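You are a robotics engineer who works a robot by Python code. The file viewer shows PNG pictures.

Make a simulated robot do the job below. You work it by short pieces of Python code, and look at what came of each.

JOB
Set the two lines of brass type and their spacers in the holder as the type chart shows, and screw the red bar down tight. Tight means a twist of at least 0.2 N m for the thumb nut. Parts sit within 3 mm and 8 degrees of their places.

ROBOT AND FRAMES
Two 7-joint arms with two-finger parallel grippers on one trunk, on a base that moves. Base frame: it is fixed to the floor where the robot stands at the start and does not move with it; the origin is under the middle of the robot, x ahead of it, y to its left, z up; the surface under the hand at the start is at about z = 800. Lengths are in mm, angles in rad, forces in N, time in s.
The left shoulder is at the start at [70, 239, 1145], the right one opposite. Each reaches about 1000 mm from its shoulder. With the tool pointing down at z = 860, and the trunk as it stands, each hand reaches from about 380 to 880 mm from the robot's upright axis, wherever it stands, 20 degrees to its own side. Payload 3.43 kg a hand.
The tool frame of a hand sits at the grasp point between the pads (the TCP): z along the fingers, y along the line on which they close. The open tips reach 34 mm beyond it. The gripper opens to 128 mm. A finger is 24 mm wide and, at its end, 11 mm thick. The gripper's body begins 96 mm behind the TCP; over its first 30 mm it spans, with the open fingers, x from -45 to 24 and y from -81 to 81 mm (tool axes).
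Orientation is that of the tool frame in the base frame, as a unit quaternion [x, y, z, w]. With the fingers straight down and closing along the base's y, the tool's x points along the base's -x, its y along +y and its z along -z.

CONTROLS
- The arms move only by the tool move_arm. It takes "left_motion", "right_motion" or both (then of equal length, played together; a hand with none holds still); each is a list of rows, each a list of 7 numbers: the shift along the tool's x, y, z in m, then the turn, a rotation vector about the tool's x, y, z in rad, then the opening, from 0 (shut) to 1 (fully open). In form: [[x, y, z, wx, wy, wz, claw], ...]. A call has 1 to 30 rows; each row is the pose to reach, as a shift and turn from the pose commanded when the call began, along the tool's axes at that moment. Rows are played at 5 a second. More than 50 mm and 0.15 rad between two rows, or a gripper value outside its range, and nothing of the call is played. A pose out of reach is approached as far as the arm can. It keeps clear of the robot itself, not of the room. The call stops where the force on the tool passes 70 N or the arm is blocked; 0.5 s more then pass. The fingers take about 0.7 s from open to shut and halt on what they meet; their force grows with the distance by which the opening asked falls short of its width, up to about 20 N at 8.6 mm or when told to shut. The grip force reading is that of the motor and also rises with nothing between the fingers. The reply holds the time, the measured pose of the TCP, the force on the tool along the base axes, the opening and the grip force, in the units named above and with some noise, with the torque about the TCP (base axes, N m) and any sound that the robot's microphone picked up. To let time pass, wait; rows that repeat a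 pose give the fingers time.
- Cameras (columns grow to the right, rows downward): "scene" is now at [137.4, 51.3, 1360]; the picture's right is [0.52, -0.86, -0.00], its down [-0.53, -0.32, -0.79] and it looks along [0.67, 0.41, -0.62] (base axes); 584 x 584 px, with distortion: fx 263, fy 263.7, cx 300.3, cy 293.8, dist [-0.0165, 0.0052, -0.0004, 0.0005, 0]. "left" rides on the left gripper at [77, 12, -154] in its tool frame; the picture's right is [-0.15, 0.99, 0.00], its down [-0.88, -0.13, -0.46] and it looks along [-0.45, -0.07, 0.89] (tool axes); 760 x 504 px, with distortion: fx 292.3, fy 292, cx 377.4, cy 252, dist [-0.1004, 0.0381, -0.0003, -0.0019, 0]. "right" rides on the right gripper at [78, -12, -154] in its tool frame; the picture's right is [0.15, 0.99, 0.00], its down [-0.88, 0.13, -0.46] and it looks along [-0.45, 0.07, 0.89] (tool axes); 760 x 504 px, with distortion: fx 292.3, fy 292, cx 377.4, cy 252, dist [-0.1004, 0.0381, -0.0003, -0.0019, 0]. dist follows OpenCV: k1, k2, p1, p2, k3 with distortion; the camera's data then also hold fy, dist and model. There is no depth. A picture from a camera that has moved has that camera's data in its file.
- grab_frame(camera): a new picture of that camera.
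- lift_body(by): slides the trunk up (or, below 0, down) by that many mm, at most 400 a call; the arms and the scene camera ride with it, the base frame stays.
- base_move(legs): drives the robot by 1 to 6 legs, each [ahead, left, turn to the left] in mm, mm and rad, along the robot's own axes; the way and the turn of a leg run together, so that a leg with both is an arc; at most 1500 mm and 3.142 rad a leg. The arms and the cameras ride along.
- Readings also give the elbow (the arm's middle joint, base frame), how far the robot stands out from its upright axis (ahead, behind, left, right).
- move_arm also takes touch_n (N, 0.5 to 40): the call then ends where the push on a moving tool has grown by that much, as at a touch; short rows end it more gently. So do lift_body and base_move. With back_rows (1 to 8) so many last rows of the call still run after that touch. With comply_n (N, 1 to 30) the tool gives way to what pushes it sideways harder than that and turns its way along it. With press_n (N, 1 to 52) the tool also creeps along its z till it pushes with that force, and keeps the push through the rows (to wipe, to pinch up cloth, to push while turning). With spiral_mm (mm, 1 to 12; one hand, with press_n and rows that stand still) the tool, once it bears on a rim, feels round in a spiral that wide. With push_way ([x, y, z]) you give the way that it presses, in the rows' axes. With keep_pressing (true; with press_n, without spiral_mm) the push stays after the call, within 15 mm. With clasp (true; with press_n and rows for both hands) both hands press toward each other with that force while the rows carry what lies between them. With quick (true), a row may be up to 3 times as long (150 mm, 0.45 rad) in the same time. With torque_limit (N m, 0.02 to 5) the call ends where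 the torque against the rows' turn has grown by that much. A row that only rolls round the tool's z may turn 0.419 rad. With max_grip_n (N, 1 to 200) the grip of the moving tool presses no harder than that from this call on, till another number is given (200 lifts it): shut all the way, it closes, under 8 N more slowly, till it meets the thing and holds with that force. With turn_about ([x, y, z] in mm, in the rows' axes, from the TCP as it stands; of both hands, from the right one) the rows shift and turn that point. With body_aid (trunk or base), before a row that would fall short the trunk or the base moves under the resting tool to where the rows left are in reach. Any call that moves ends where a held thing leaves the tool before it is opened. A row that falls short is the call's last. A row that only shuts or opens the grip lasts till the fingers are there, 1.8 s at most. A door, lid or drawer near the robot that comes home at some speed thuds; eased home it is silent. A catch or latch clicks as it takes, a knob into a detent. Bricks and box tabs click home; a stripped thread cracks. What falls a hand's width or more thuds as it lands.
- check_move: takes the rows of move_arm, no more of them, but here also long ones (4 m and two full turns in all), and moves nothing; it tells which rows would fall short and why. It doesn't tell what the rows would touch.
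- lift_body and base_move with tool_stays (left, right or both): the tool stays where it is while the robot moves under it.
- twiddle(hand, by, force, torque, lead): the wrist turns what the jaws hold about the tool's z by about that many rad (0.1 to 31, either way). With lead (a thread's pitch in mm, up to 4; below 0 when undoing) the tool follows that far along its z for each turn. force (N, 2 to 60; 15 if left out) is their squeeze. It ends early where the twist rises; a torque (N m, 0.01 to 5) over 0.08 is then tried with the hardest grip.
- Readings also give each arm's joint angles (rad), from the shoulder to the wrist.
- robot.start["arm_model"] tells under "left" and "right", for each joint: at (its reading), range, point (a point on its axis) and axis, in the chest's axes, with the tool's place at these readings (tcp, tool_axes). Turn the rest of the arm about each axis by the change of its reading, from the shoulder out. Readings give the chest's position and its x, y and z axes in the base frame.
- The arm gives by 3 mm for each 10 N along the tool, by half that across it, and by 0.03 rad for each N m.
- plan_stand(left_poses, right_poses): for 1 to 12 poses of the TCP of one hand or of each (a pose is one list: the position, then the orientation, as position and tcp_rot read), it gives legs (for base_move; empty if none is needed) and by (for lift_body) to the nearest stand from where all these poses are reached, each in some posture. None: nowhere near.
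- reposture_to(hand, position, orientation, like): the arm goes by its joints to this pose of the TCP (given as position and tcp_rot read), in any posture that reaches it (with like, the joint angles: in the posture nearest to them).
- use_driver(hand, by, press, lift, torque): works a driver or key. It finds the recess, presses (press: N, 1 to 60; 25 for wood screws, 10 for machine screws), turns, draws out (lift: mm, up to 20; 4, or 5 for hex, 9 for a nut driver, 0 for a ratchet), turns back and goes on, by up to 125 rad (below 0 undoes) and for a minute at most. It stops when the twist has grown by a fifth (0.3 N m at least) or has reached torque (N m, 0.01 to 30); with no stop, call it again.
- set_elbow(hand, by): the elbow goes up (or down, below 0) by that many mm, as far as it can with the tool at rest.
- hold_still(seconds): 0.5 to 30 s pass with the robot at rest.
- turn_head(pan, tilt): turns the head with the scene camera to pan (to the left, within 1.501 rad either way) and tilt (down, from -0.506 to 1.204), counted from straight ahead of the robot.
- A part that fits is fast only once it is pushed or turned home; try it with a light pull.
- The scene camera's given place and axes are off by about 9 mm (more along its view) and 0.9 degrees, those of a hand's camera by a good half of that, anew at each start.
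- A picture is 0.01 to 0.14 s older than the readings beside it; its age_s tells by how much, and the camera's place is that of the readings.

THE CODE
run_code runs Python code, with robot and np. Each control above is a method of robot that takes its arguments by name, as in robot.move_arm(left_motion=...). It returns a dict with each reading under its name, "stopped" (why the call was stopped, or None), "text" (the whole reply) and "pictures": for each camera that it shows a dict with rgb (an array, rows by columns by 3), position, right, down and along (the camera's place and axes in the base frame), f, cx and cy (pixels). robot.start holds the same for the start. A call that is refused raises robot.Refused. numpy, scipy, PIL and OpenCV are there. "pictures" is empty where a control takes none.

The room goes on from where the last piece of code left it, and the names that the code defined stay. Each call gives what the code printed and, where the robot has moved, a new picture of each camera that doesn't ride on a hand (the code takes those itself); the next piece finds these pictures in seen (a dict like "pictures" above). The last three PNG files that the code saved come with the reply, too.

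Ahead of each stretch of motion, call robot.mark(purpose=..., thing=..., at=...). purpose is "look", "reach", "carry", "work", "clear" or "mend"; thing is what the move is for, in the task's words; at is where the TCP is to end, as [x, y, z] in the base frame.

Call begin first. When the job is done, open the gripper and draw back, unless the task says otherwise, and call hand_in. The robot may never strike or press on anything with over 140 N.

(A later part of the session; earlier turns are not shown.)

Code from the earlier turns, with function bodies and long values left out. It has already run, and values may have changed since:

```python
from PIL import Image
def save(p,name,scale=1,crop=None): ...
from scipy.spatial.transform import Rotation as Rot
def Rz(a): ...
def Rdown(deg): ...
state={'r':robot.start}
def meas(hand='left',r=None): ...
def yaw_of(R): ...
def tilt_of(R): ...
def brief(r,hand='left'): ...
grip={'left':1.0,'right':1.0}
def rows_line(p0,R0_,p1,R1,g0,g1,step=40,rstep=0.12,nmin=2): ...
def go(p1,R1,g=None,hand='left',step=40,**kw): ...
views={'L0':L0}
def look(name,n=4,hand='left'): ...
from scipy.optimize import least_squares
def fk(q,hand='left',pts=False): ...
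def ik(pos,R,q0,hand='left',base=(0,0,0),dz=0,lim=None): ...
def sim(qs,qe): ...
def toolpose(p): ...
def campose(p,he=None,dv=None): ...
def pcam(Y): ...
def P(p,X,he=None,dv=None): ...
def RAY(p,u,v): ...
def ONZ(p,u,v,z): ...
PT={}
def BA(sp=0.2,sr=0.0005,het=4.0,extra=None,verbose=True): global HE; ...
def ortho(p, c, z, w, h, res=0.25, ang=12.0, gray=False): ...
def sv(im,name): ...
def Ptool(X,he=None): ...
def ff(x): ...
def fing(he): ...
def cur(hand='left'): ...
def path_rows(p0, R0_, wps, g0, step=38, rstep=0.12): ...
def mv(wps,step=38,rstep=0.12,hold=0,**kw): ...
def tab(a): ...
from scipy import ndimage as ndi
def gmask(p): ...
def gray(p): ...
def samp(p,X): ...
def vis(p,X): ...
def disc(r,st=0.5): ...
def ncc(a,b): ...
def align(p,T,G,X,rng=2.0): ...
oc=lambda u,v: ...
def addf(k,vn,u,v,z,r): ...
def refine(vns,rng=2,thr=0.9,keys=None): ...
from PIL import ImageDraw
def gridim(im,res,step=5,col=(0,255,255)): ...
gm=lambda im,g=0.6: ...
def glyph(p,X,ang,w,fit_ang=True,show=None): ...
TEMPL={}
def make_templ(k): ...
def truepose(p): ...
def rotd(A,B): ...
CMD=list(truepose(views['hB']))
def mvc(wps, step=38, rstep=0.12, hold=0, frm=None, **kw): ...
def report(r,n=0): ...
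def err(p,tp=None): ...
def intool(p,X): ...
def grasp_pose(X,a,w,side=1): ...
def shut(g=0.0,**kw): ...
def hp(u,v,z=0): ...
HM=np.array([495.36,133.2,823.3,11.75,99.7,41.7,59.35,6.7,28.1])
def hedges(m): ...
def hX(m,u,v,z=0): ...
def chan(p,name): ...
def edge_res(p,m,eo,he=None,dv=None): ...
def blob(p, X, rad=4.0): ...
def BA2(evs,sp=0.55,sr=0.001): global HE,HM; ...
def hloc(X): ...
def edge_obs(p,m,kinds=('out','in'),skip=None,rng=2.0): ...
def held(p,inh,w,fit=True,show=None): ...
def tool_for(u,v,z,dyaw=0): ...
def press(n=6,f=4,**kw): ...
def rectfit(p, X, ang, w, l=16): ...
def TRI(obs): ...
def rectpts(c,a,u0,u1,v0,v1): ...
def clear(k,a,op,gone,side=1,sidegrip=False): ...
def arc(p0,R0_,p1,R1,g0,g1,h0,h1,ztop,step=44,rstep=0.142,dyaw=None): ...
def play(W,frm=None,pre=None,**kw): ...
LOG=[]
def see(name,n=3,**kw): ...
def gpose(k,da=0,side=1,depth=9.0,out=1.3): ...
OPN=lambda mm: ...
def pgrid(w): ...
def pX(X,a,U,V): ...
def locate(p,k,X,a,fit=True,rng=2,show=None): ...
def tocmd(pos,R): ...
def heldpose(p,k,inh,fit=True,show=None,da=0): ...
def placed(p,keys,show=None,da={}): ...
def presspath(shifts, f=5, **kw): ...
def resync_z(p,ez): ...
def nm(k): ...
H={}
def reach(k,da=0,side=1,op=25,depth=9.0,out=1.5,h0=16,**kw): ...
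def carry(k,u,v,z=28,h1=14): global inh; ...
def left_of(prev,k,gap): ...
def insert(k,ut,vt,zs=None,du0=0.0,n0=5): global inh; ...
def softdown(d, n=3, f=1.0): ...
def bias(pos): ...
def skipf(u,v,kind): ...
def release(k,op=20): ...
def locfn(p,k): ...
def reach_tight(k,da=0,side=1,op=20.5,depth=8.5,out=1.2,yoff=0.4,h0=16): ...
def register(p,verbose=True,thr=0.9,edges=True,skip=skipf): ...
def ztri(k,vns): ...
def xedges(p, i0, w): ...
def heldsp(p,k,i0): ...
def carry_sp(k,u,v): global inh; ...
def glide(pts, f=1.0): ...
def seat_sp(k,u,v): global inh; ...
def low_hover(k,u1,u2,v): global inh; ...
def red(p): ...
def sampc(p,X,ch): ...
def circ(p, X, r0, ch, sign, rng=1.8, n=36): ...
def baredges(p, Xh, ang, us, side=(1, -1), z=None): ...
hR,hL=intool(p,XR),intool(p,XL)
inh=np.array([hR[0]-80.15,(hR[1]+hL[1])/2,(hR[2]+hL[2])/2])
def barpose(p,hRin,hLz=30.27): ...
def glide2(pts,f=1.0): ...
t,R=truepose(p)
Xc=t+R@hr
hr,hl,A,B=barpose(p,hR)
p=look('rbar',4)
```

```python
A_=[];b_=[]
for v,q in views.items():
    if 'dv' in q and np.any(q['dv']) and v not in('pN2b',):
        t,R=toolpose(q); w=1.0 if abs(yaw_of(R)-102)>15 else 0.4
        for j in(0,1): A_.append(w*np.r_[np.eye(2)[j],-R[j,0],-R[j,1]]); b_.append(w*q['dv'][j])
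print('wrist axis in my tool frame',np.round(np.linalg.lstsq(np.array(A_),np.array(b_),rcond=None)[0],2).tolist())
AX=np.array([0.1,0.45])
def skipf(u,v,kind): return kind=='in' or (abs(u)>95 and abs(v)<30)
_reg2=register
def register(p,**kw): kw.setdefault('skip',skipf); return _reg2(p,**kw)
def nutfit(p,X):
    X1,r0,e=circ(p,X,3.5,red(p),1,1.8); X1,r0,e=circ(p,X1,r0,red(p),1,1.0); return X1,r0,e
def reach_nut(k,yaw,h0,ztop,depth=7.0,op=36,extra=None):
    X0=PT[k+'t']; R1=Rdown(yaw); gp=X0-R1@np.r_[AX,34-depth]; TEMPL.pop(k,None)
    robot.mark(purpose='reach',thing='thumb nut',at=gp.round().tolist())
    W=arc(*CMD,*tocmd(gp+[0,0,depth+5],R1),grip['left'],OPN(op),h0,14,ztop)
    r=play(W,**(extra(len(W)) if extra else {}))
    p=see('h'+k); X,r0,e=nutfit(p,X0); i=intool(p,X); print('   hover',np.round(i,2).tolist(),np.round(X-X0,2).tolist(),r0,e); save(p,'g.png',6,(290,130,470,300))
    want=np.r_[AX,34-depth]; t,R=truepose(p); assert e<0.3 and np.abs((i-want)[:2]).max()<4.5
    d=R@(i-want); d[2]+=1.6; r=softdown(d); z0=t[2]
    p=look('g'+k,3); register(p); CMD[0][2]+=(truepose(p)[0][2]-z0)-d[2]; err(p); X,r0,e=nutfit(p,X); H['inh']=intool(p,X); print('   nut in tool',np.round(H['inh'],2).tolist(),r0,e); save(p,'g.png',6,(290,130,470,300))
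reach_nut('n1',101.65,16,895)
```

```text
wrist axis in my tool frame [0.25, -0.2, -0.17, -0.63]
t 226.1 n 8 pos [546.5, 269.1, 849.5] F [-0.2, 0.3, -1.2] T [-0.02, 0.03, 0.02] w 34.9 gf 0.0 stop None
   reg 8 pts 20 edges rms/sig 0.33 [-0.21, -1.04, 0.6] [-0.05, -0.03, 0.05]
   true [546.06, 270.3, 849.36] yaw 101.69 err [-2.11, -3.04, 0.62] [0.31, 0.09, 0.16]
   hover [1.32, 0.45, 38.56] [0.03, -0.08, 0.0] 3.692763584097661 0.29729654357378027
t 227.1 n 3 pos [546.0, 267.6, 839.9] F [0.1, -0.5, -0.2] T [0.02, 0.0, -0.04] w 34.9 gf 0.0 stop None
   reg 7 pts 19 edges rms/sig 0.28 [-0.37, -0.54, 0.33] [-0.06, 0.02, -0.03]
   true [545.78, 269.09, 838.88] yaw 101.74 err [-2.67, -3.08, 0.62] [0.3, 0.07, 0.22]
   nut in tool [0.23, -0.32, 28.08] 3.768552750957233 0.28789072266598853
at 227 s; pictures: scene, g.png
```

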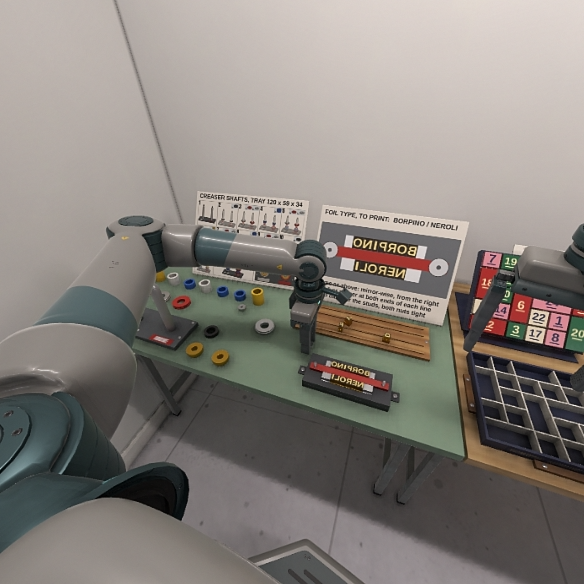

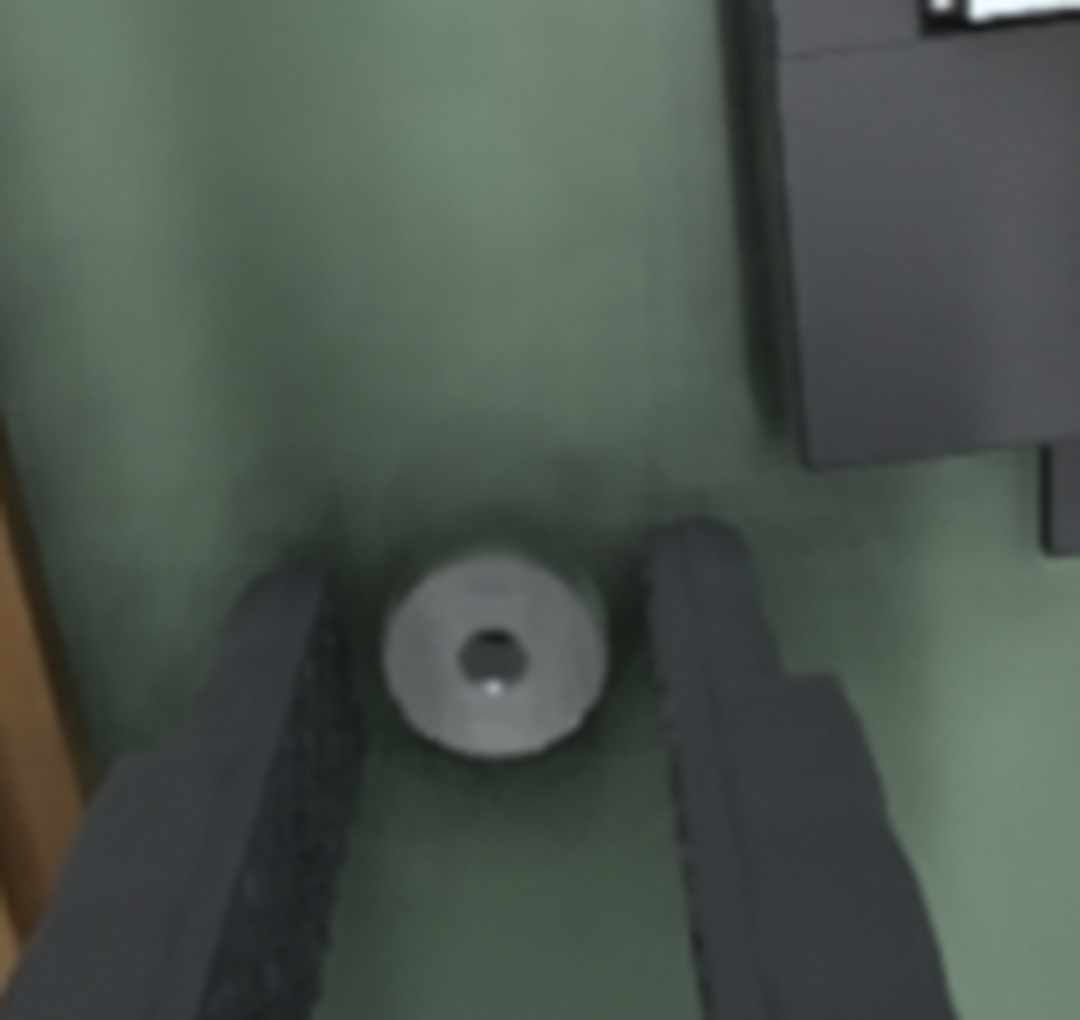

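```python
def nutheld(p,i0,show=True):
    t,R=truepose(p); X=t+R@i0; ch=chan(p,'lum')
    for it in range(3):
        th=np.radians(np.r_[np.arange(-55,56,5),np.arange(130,231,5)]); N=(np.c_[np.cos(th),np.sin(th),0*th])@R.T; ds=np.arange(-1.8,1.8,0.05); r0=12.4 if it==0 else r0
        pr=sampc(p,X+N[:,None,:]*(r0+ds)[None,:,None],ch); g=np.abs(ndi.gaussian_filter1d(pr,4,axis=1,order=1,mode='nearest')); e=ds[g.argmax(1)]
        s_=least_squares(lambda x:np.r_[np.cos(th)*x[0]+np.sin(th)*x[1]+x[2]-e,0.5*(r0+x[2]-12.4)],[0,0,0],loss='soft_l1',f_scale=0.15)
        X=X+R@np.r_[s_.x[:2],0]; r0+=s_.x[2]
    i=R.T@(X-t); print('   nut in tool',np.round(i,2).tolist(),'r %.2f'%r0,'rms %.2f'%np.sqrt(np.mean(s_.fun**2)),'holder',np.round(hloc(X),2).tolist())
    if show:
        im=ortho(p,X,X[2],56,40,0.05,yaw_of(R)-90); I=Image.fromarray(gridim(gm(im),0.05)); d=ImageDraw.Draw(I); cx,cy=(im.shape[1]-1)/2,(im.shape[0]-1)/2
        for rr in(12.4,3.6): d.ellipse([cx-rr/.05,cy-rr/.05,cx+rr/.05,cy+rr/.05],outline=(255,0,0))
        I.save('t.png')
    return i,X
def carry_nut(k,u,ztop,h0):
    global inh
    r=shut(); p=look('c'+k,3); register(p); inh,X=nutheld(p,H['inh'],False); assert 22<r['left_grip_width']<26
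    t1=tool_for(u,0,38.0)
    robot.mark(purpose='carry',thing='thumb nut',at=(t1[0]+[0,0,-6]).round().tolist())
    r=play(arc(*CMD,*tocmd(*t1),0,0,h0,6,ztop))
    p=see('p'+k); inh,X=nutheld(p,inh); H['at']=hloc(X); H['ez']=LOG[-1][3][2]; save(p,'g.png',4,(250,50,520,380)); return p
p=carry_nut('n1',-80.2,903,36)
```

```text
t 227.7 n 1 pos [546.1, 267.6, 839.6] F [-0.3, -0.6, 0.2] T [-0.01, 0.02, 0.0] w 25.2 gf 20.0 stop None
   reg 7 pts 19 edges rms/sig 0.30 [-0.35, -0.5, 0.37] [-0.06, 0.02, -0.03]
   nut in tool [-0.09, 0.37, 28.08] r 12.55 rms 0.25 holder [-122.39, 76.96, -12.43]
t 229.7 n 7 pos [477.0, 211.5, 889.4] F [-0.3, 0.9, 0.1] T [-0.02, 0.01, 0.01] w 25.2 gf 20.3 stop None
   reg 9 pts 60 edges rms/sig 0.29 [-1.52, -0.79, 0.21] [-0.04, 0.03, 0.06]
   true [476.51, 213.32, 888.9] yaw 101.75 err [-4.5, -2.53, 0.79] [0.21, 0.13, 0.23]
   nut in tool [0.07, 0.14, 28.08] r 12.67 rms 0.63 holder [-81.56, -2.01, 37.9]
at 230 s; pictures: scene, t.png, g.png
```

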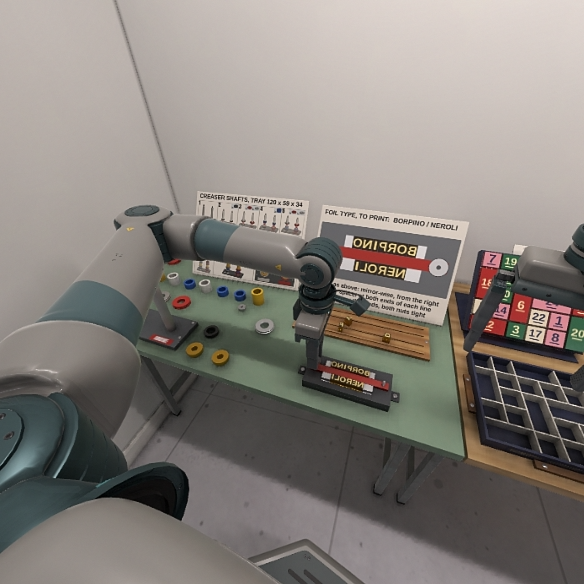

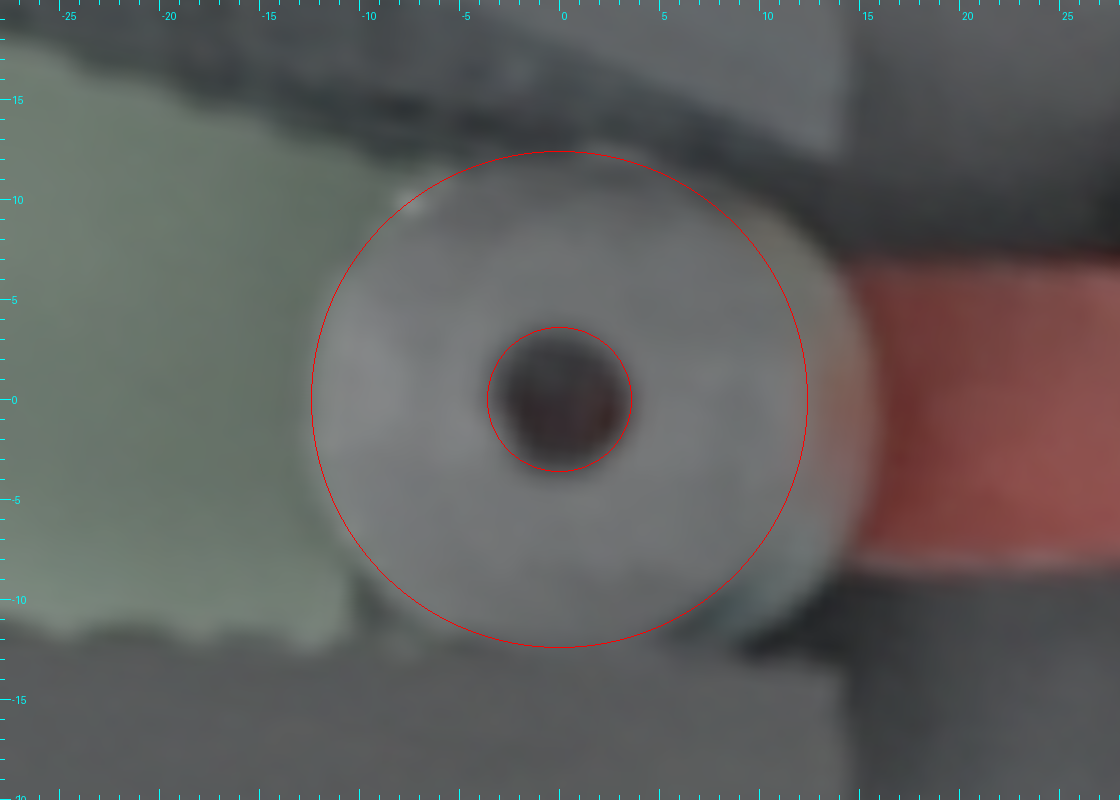

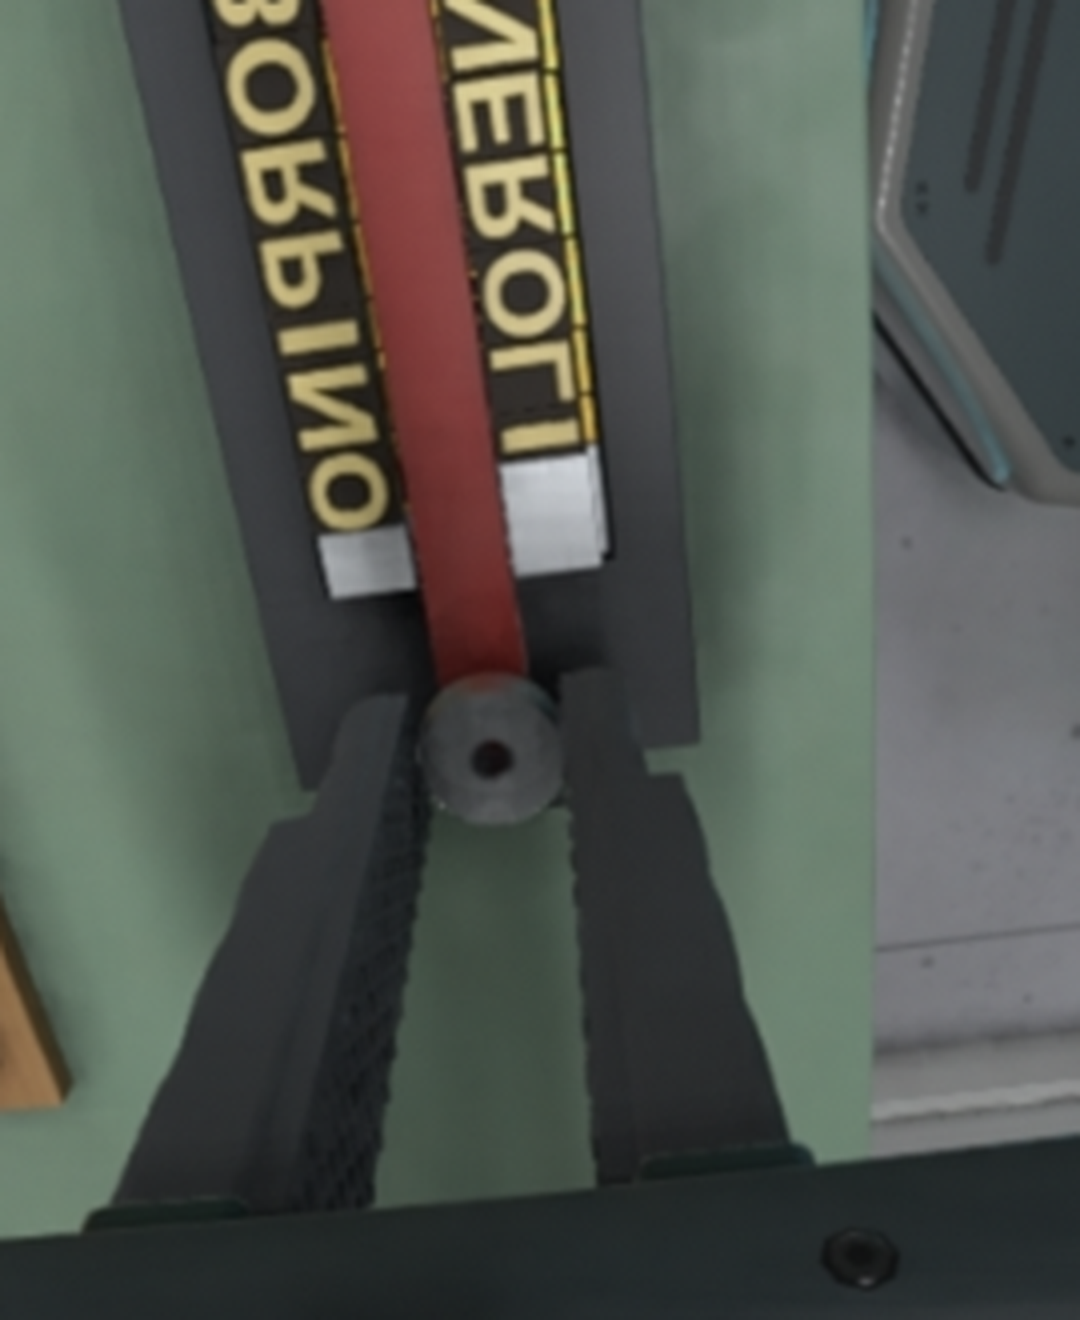

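```python
inh=np.array([0.0,0.3,28.08])
def nut_at(p): t,R=truepose(p); a=hloc(t+R@inh); print('   nut by hand pose',np.round(a,2).tolist()); return a
def set_nut(k,st):
    s=hloc(PT[st]); a=nut_at(views['p'+k]); dz=(s[2]+10.5+2.3)-a[2]+0.8
    glide([(s[0]-a[0],s[1]-a[1],dz/2),(s[0]-a[0],s[1]-a[1],dz)])
    p=look('l'+k,3); register(p); CMD[0][2]=truepose(p)[0][2]-H['ez']; err(p); a=nut_at(p)
    assert np.hypot(*(a-s)[:2])<1.5
    r=presspath([(s[0]-a[0],s[1]-a[1])]*8,f=3)
    p=look('q'+k,3); register(p); resync_z(p,H['ez']); err(p); a=nut_at(p); nutheld(p,inh); return p
p=set_nut('n1','stL')
```

```text
nut by hand pose [-81.62, -2.17, 37.9]
t 230.5 n 2 pos [478.2, 210.1, 887.3] F [0.3, -1.1, -0.8] T [0.01, -0.01, 0.0] w 25.2 gf 20.1 stop None
   reg 9 pts 60 edges rms/sig 0.29 [0.36, -0.25, -0.25] [-0.0, -0.02, -0.02]
   true [479.05, 212.32, 887.08] yaw 101.71 err [-4.4, -2.61, 0.79] [0.27, 0.14, 0.19]
   nut by hand pose [-80.16, 0.11, 36.08]
t 232.5 n 8 pos [478.5, 210.3, 877.7] F [0.3, 0.1, -0.4] T [0.01, 0.0, -0.01] w 25.2 gf 20.0 stop None
   reg 8 pts 59 edges rms/sig 0.35 [-0.24, -0.94, -1.1] [-0.03, 0.05, -0.03]
   true [478.67, 212.62, 878.46] yaw 101.75 err [-4.68, -2.37, 0.82] [0.21, 0.1, 0.23]
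   nut by hand pose [-80.49, -0.18, 27.47]
   nut in tool [0.27, 0.41, 28.08] r 12.93 rms 0.77 holder [-80.23, -0.29, 27.47]
at 232 s; pictures: scene, t.png
```

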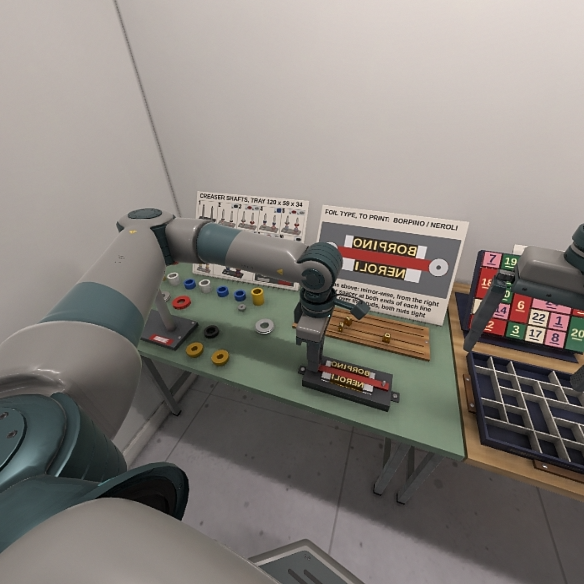

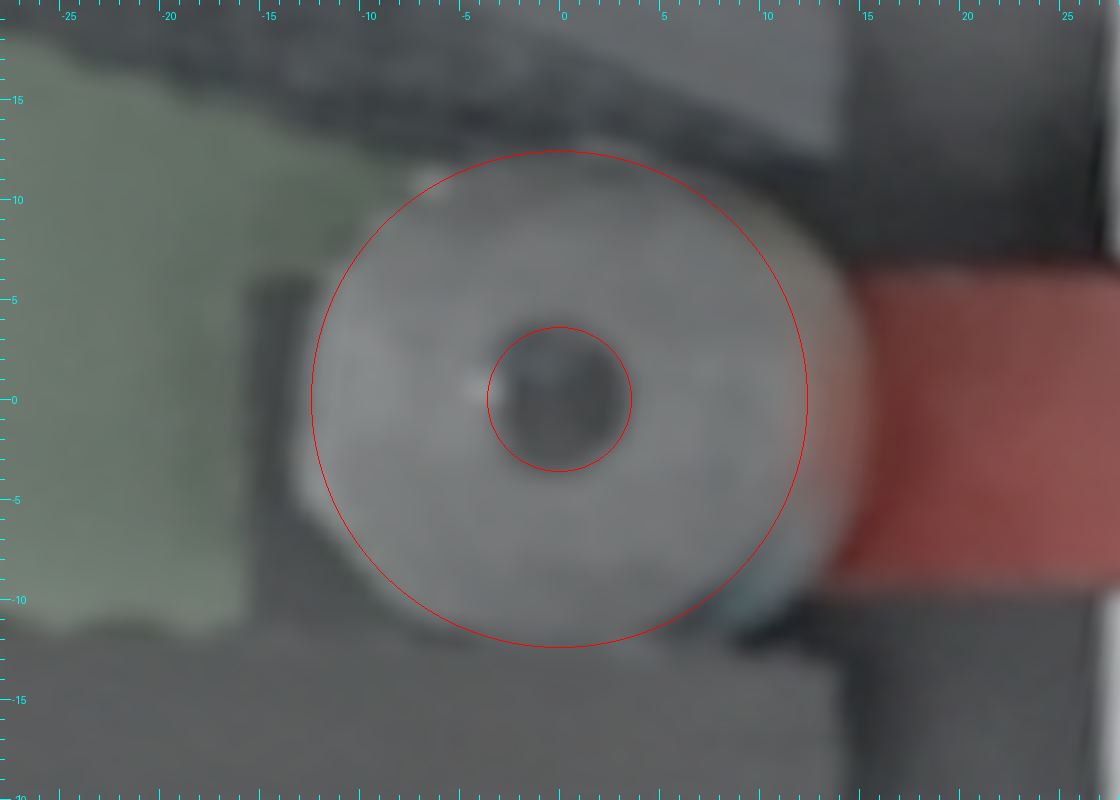

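```python
r=presspath([(0.2,0.15)]*7,f=3)
p=look('qn1',3); register(p); resync_z(p,H['ez']); err(p); a=nut_at(p); nutheld(p,inh); print(r['text'])
```

```text
t 234.0 n 7 pos [479.3, 211.6, 877.4] F [0.5, 0.2, 2.4] T [0.03, -0.02, 0.02] w 25.2 gf 19.8 stop None
   reg 8 pts 59 edges rms/sig 0.38 [0.6, 0.25, -0.43] [-0.03, -0.02, 0.01]
   true [479.1, 212.43, 877.55] yaw 101.74 err [-4.45, -2.39, 1.66] [0.36, 0.17, 0.22]
   nut by hand pose [-80.31, 0.18, 26.56]
   nut in tool [0.16, 0.4, 28.08] r 12.81 rms 0.68 holder [-80.15, 0.08, 26.56]
clock: 234.0
left_position: [479.3, 211.6, 877.4]
left_tcp_rot: [0.776, -0.631, 0.0, -0.002]
left_wrist_force: [0.5, 0.2, 2.4]
left_mean force: [0.23, 0.89, 2.6]
left_torque: [0.03, -0.02, 0.02]
left_grip_width: 25.2
left_finger_force: 19.8
left_joint angles: [1.529, 0.834, -1.611, 2.224, -1.644, 1.532, 0.024]
left_elbow: [382.8, 536.5, 1132.7]
right_position: [508.6, -119.2, 1063.2]
right_tcp_rot: [0.0, 1.0, -0.001, -0.001]
right_wrist_force: [-0.1, 0.6, 0.6]
right_mean force: [0.06, 0.12, 0.02]
right_torque: [0.03, 0.0, -0.01]
right_grip_width: 128.0
right_finger_force: 0.0
right_joint angles: [1.763, 0.564, -1.37, 1.991, -1.295, 1.778, -1.669]
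right_elbow: [440.0, -442.6, 1223.2]
left joints allow a turn about the tool's z of: [2.967, -2.967]
trunk travel left (down, up): [-623.0, 317.0]
robot x, y, heading: [0.7, -0.5, -0.001]
stands out: [554.0, 299.0, 606.0, 514.0]
chest position: [3.7, 1.3, 1145.5]
chest axes: [[1.0, 0.0, -0.0038], [0.0, 1.0, -0.0005], [0.0038, 0.0005, 1.0]]
head pan, tilt: [0.545, 0.661]
at 234 s; pictures: scene, t.png
```

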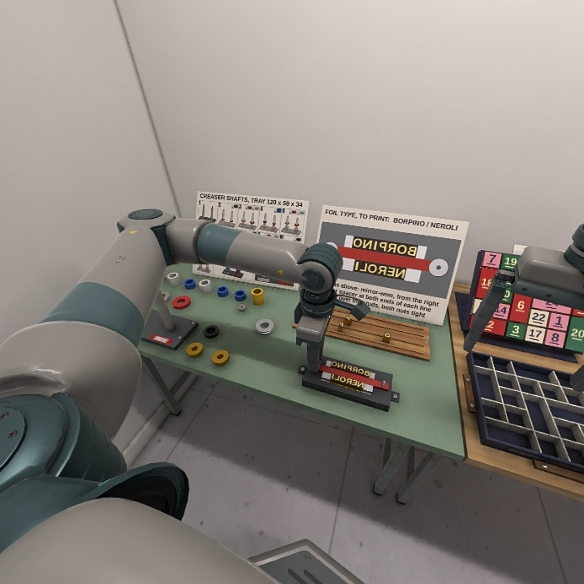

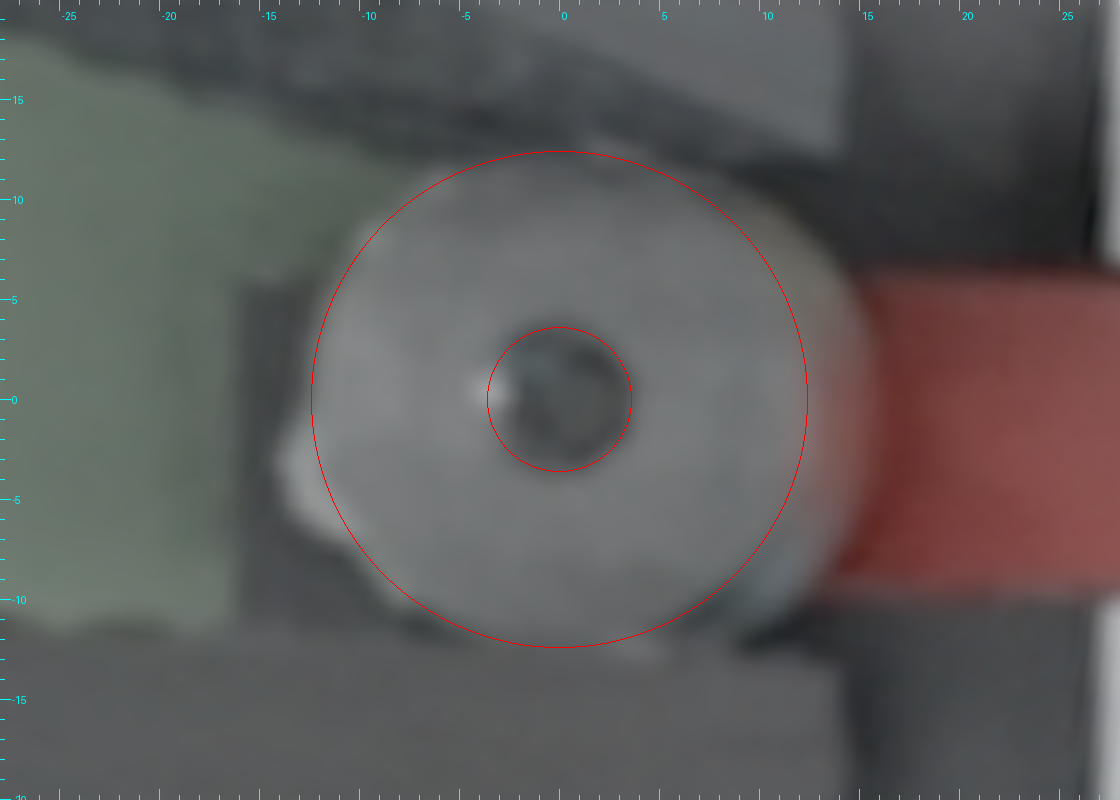

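```python
robot.mark(purpose='work',thing='thumb nut',at=truepose(p)[0].round().tolist())
def roll(a,f=3,**kw):
    n=int(np.ceil(abs(a)/0.4)); rows=[[0,0,0,0,0,a*k/n,grip['left']] for k in range(1,n+1)]
    r=robot.move_arm(left_motion=rows,press_n=f,**kw); state['r']=r; report(r,n); return r
r=roll(2.8,3,torque_limit=0.15)
p=look('tn1',3); register(p); t,R=truepose(p); print(t,yaw_of(R),tilt_of(R)); a=nut_at(p); nutheld(p,inh); save(p,'h.png',2)
```

```text
t 236.6 n 7 pos [479.0, 210.4, 877.6] F [1.0, -1.9, 2.6] T [-0.03, -0.04, 0.06] w 25.2 gf 20.1 stop None
   reg 7 pts 10 edges rms/sig 0.39 [-0.12, 0.5, -0.67] [-0.04, 0.11, 0.02]
[478.4 212.3 876.6] -58.75659775195698 [ 0.  -0.3]
   nut by hand pose [-80.19, -0.02, 25.65]
   nut in tool [0.74, 0.1, 28.08] r 12.96 rms 0.75 holder [-80.81, -0.46, 25.65]
at 237 s; pictures: scene, t.png, h.png
```

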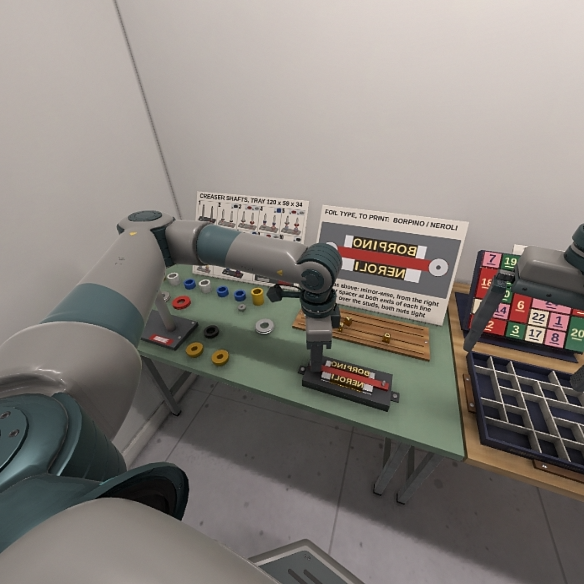

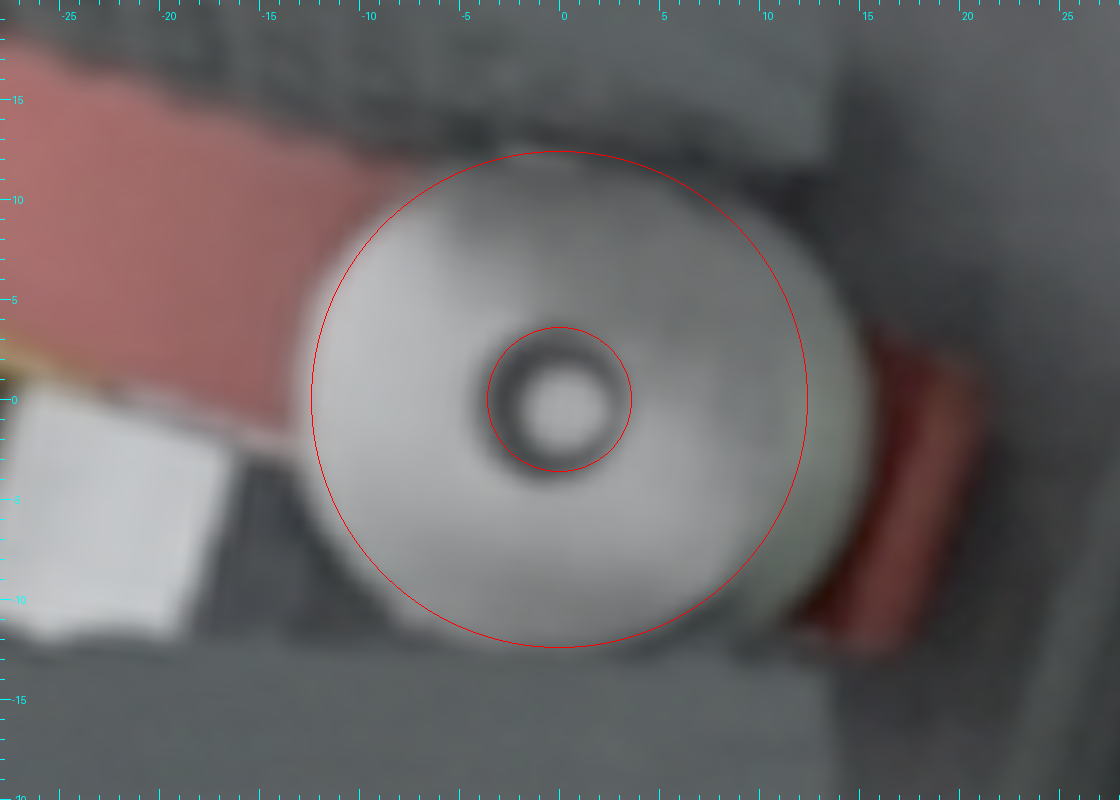

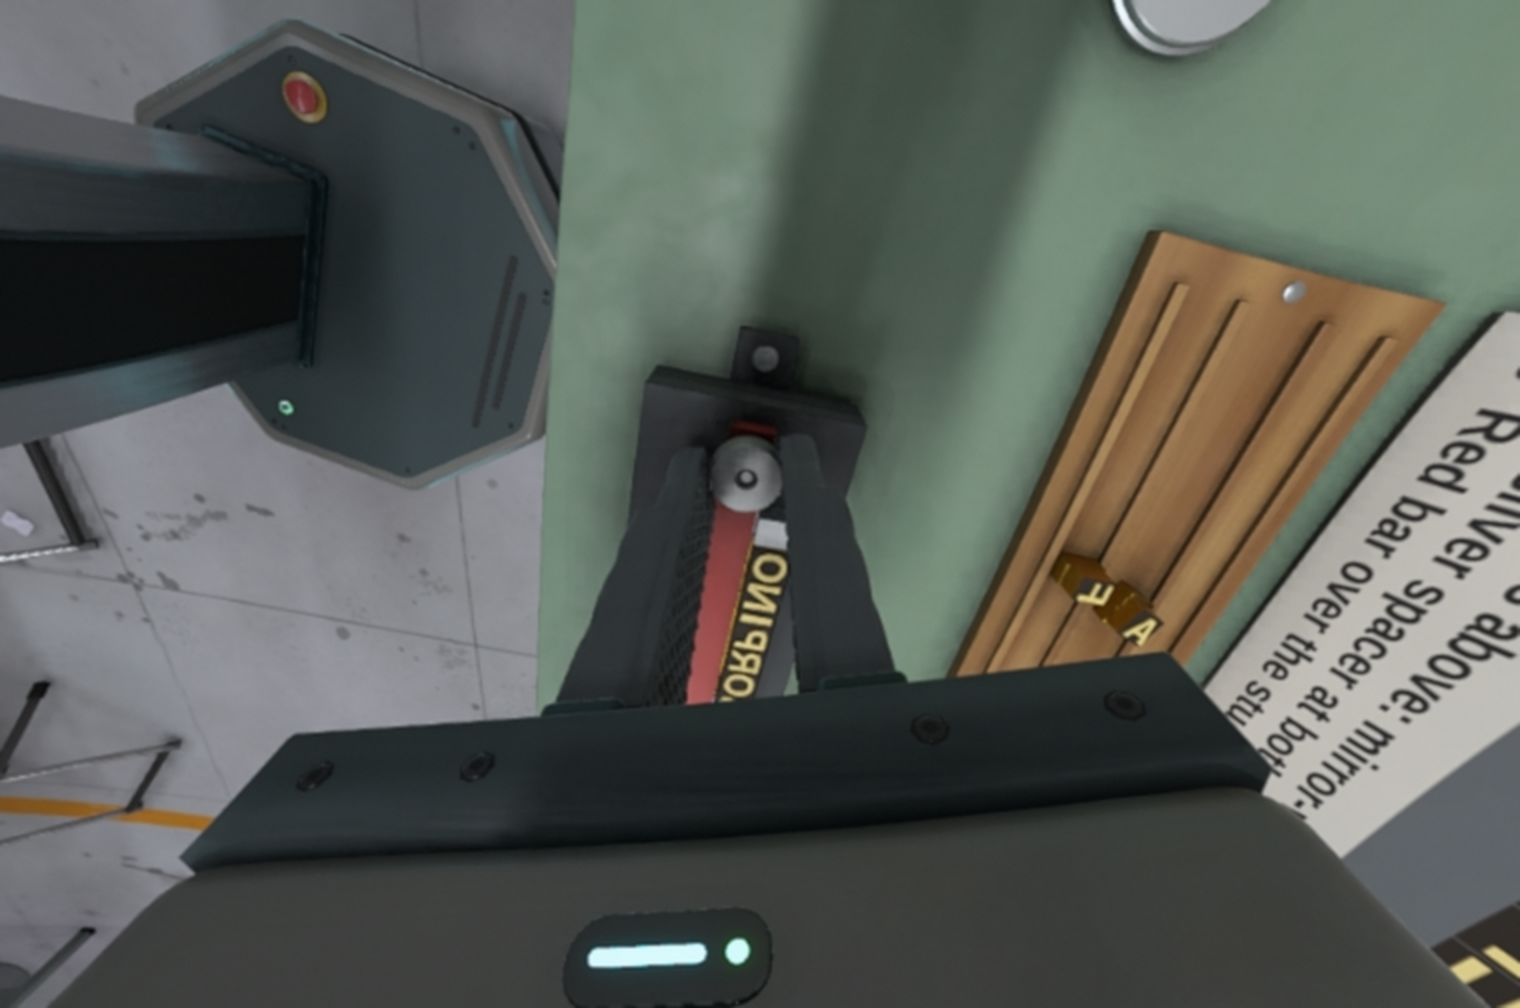

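```python
def twid(by,lead,**kw):
    r=robot.twiddle(hand='left',by=by,lead=lead,**kw); state['r']=r; grip['left']=r['left_grip_width']/128; report(r); print('   j',r['left_joint angles']); return r
def nutz(p,st,z0):
    # height of the nut's top from the place of its hole over the stud's axis
    S=PT[st]; X=np.array([S[0],S[1],HM[2]+z0]); o,R=campose(p); t,Rt=truepose(p)
    Xc,r0,e=circ(p,X,3.6,chan(p,'lum'),1,1.3); Xc,r0,e=circ(p,Xc,r0,chan(p,'lum'),1,0.8)
    d=(Xc-o)/np.linalg.norm(Xc-o); s=((S-o)[:2]@d[:2])/(d[:2]@d[:2]); Y=o+d*s
    print('   nut top %.2f'%(Y[2]-HM[2]),'side miss %.2f'%np.linalg.norm((Y-S)[:2]),'r %.2f e %.2f'%(r0,e),'| tips at %.2f'%(t[2]-34-HM[2]),'yaw %.0f'%yaw_of(Rt),'tcp in holder',np.round(hloc(t+Rt@[0,0.3,30])[:2],2).tolist())
    im=ortho(p,X,X[2],56,40,0.05,yaw_of(Rt)-90); I=Image.fromarray(gridim(gm(im),0.05)); dd=ImageDraw.Draw(I); cx,cy=(im.shape[1]-1)/2,(im.shape[0]-1)/2
    for rr in(12.6,3.6): dd.ellipse([cx-rr/.05,cy-rr/.05,cx+rr/.05,cy+rr/.05],outline=(255,0,0))
    I.save('t.png'); return Y[2]-HM[2]
nutz(p,'stL',25.6)
r=twid(12.5,1.8)
p=look('tn1b',3); register(p); nutz(p,'stL',22); save(p,'h.png',2)
```

```text
nut top 25.17 side miss 0.03 r 3.85 e 0.06 | tips at 19.73 yaw -59 tcp in holder [-80.18, -0.02]
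t 287.6 n 0 pos [478.1, 209.9, 873.9] F [-0.1, -0.6, 0.3] T [0.0, 0.0, 0.04] w 39.3 gf 0.1 stop None
   >> fingers rolled: 12.497
   >> strokes: 6
   j [1.117, 0.764, -1.091, 2.225, -1.756, 1.892, 0.391]
   reg 2 pts 56 edges rms/sig 0.32 [-0.86, -1.96, -0.6] [0.01, 0.04, 0.03]
   nut top 22.74 side miss 0.04 r 3.48 e 0.19 | tips at 17.97 yaw 125 tcp in holder [-79.82, 0.29]
at 288 s; pictures: scene, t.png, h.png
```

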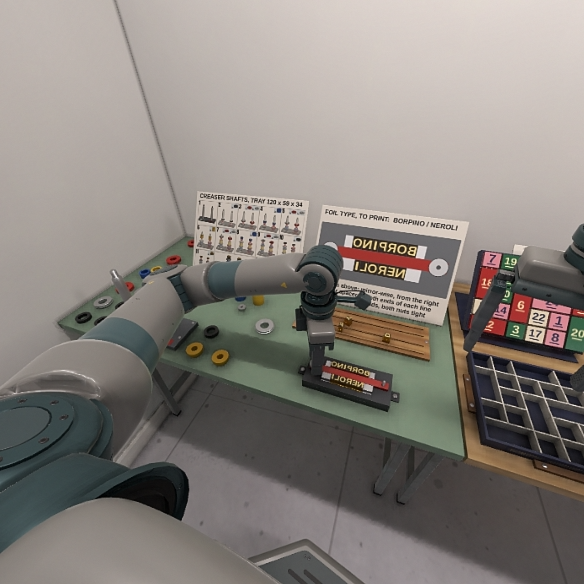

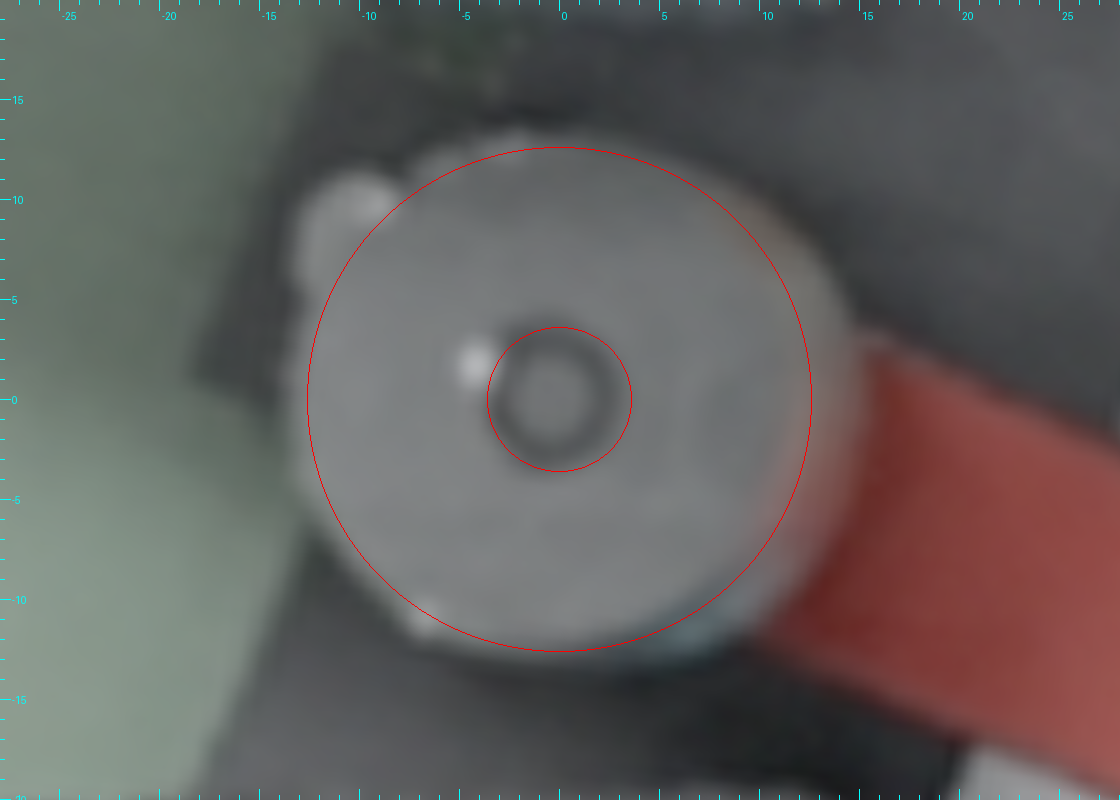

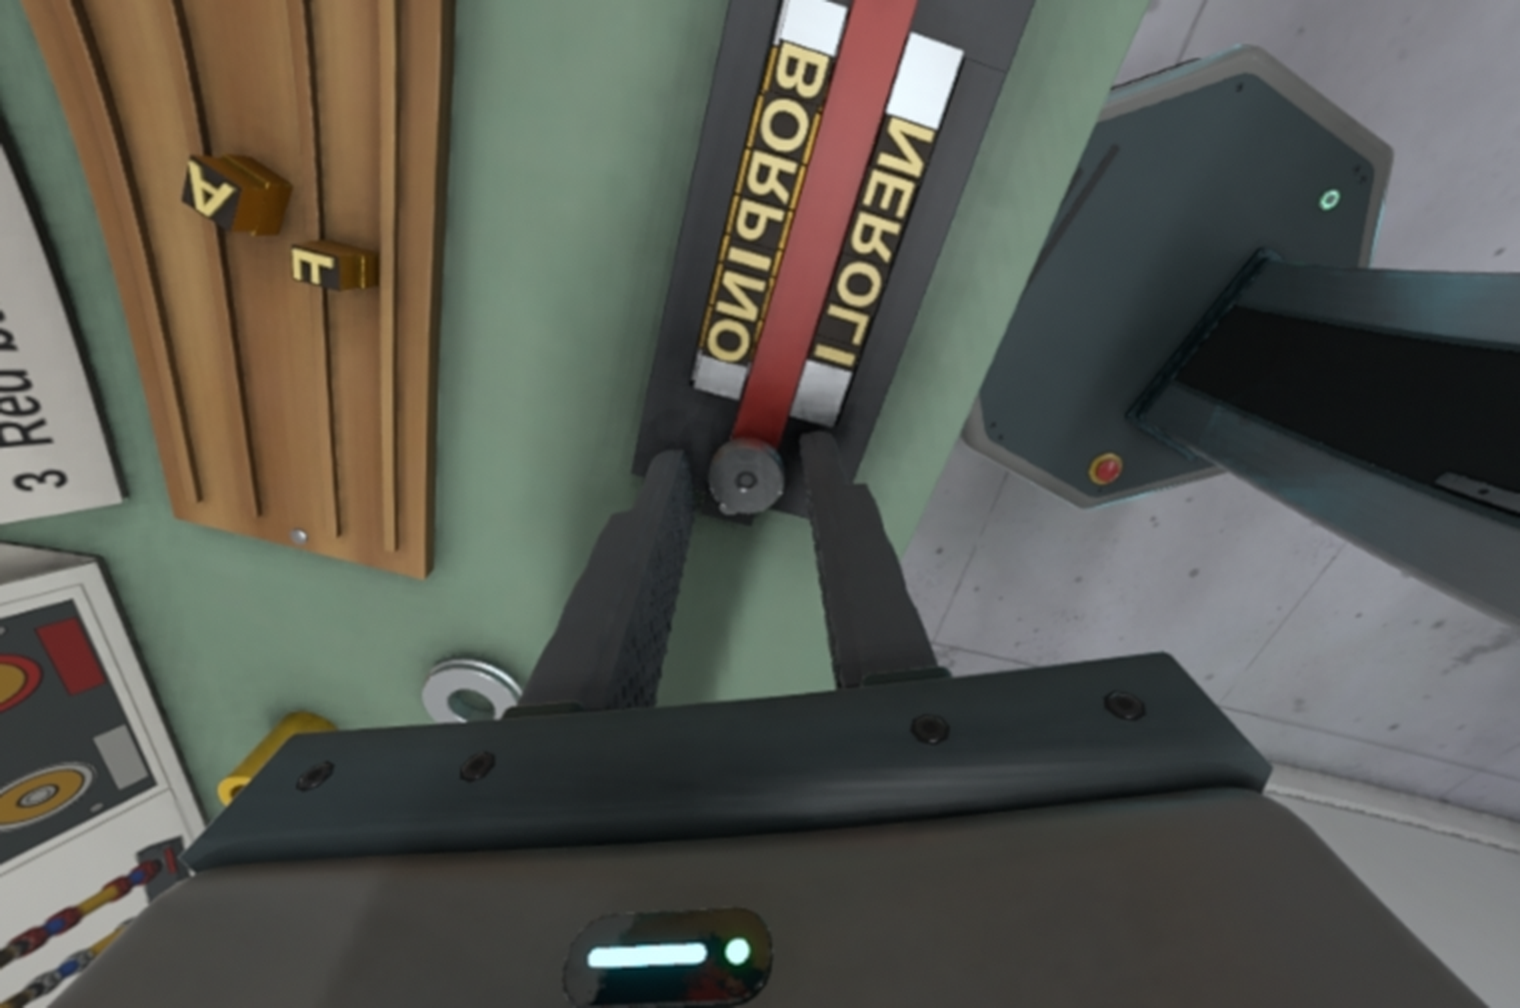

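```python
import inspect
p=look('a1',3); register(p); z=nutz(p,'stL',22.7); save(p,'g.png',2)
print(state['r']['text'])
print(robot.grab_frame(camera='scene')['text'][:1500])
t,R=truepose(p); print(t,yaw_of(R))
```

```text
reg 2 pts 56 edges rms/sig 0.31 [-0.86, -1.96, -0.6] [0.01, 0.03, 0.03]
   nut top 22.75 side miss 0.03 r 3.46 e 0.18 | tips at 17.96 yaw 125 tcp in holder [-79.83, 0.29]
clock: 287.6
left_position: [478.1, 209.9, 873.9]
left_tcp_rot: [0.887, -0.462, 0.001, -0.006]
left_wrist_force: [-0.1, -0.6, 0.3]
left_mean force: [0.05, 0.5, -0.04]
left_torque: [0.0, 0.0, 0.04]
left_grip_width: 39.3
left_finger_force: 0.1
left_joint angles: [1.117, 0.764, -1.091, 2.225, -1.756, 1.892, 0.391]
left_elbow: [374.3, 514.4, 1013.8]
right_position: [508.7, -119.3, 1063.2]
right_tcp_rot: [0.0, 1.0, -0.001, -0.001]
right_wrist_force: [0.9, -0.2, 1.0]
right_mean force: [0.09, 0.34, -0.34]
right_torque: [0.0, 0.02, 0.02]
right_grip_width: 128.0
right_finger_force: 0.0
right_joint angles: [1.763, 0.564, -1.368, 1.991, -1.295, 1.778, -1.669]
right_elbow: [438.5, -445.7, 1225.2]
trunk travel left (down, up): [-626.0, 314.0]
robot x, y, heading: [0.7, -0.5, -0.001]
stands out: [554.0, 299.0, 597.0, 514.0]
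chest position: [4.3, 0.3, 1145.7]
chest axes: [[1.0, 0.0, -0.004], [0.0, 1.0, -0.0004], [0.004, 0.0004, 1.0]]
head pan, tilt: [0.545, 0.661]
fingers rolled: 12.497
strokes: 6
taken
[479.1 211.9 874.9] 125.07907954106388
at 288 s; pictures: t.png, g.png
```

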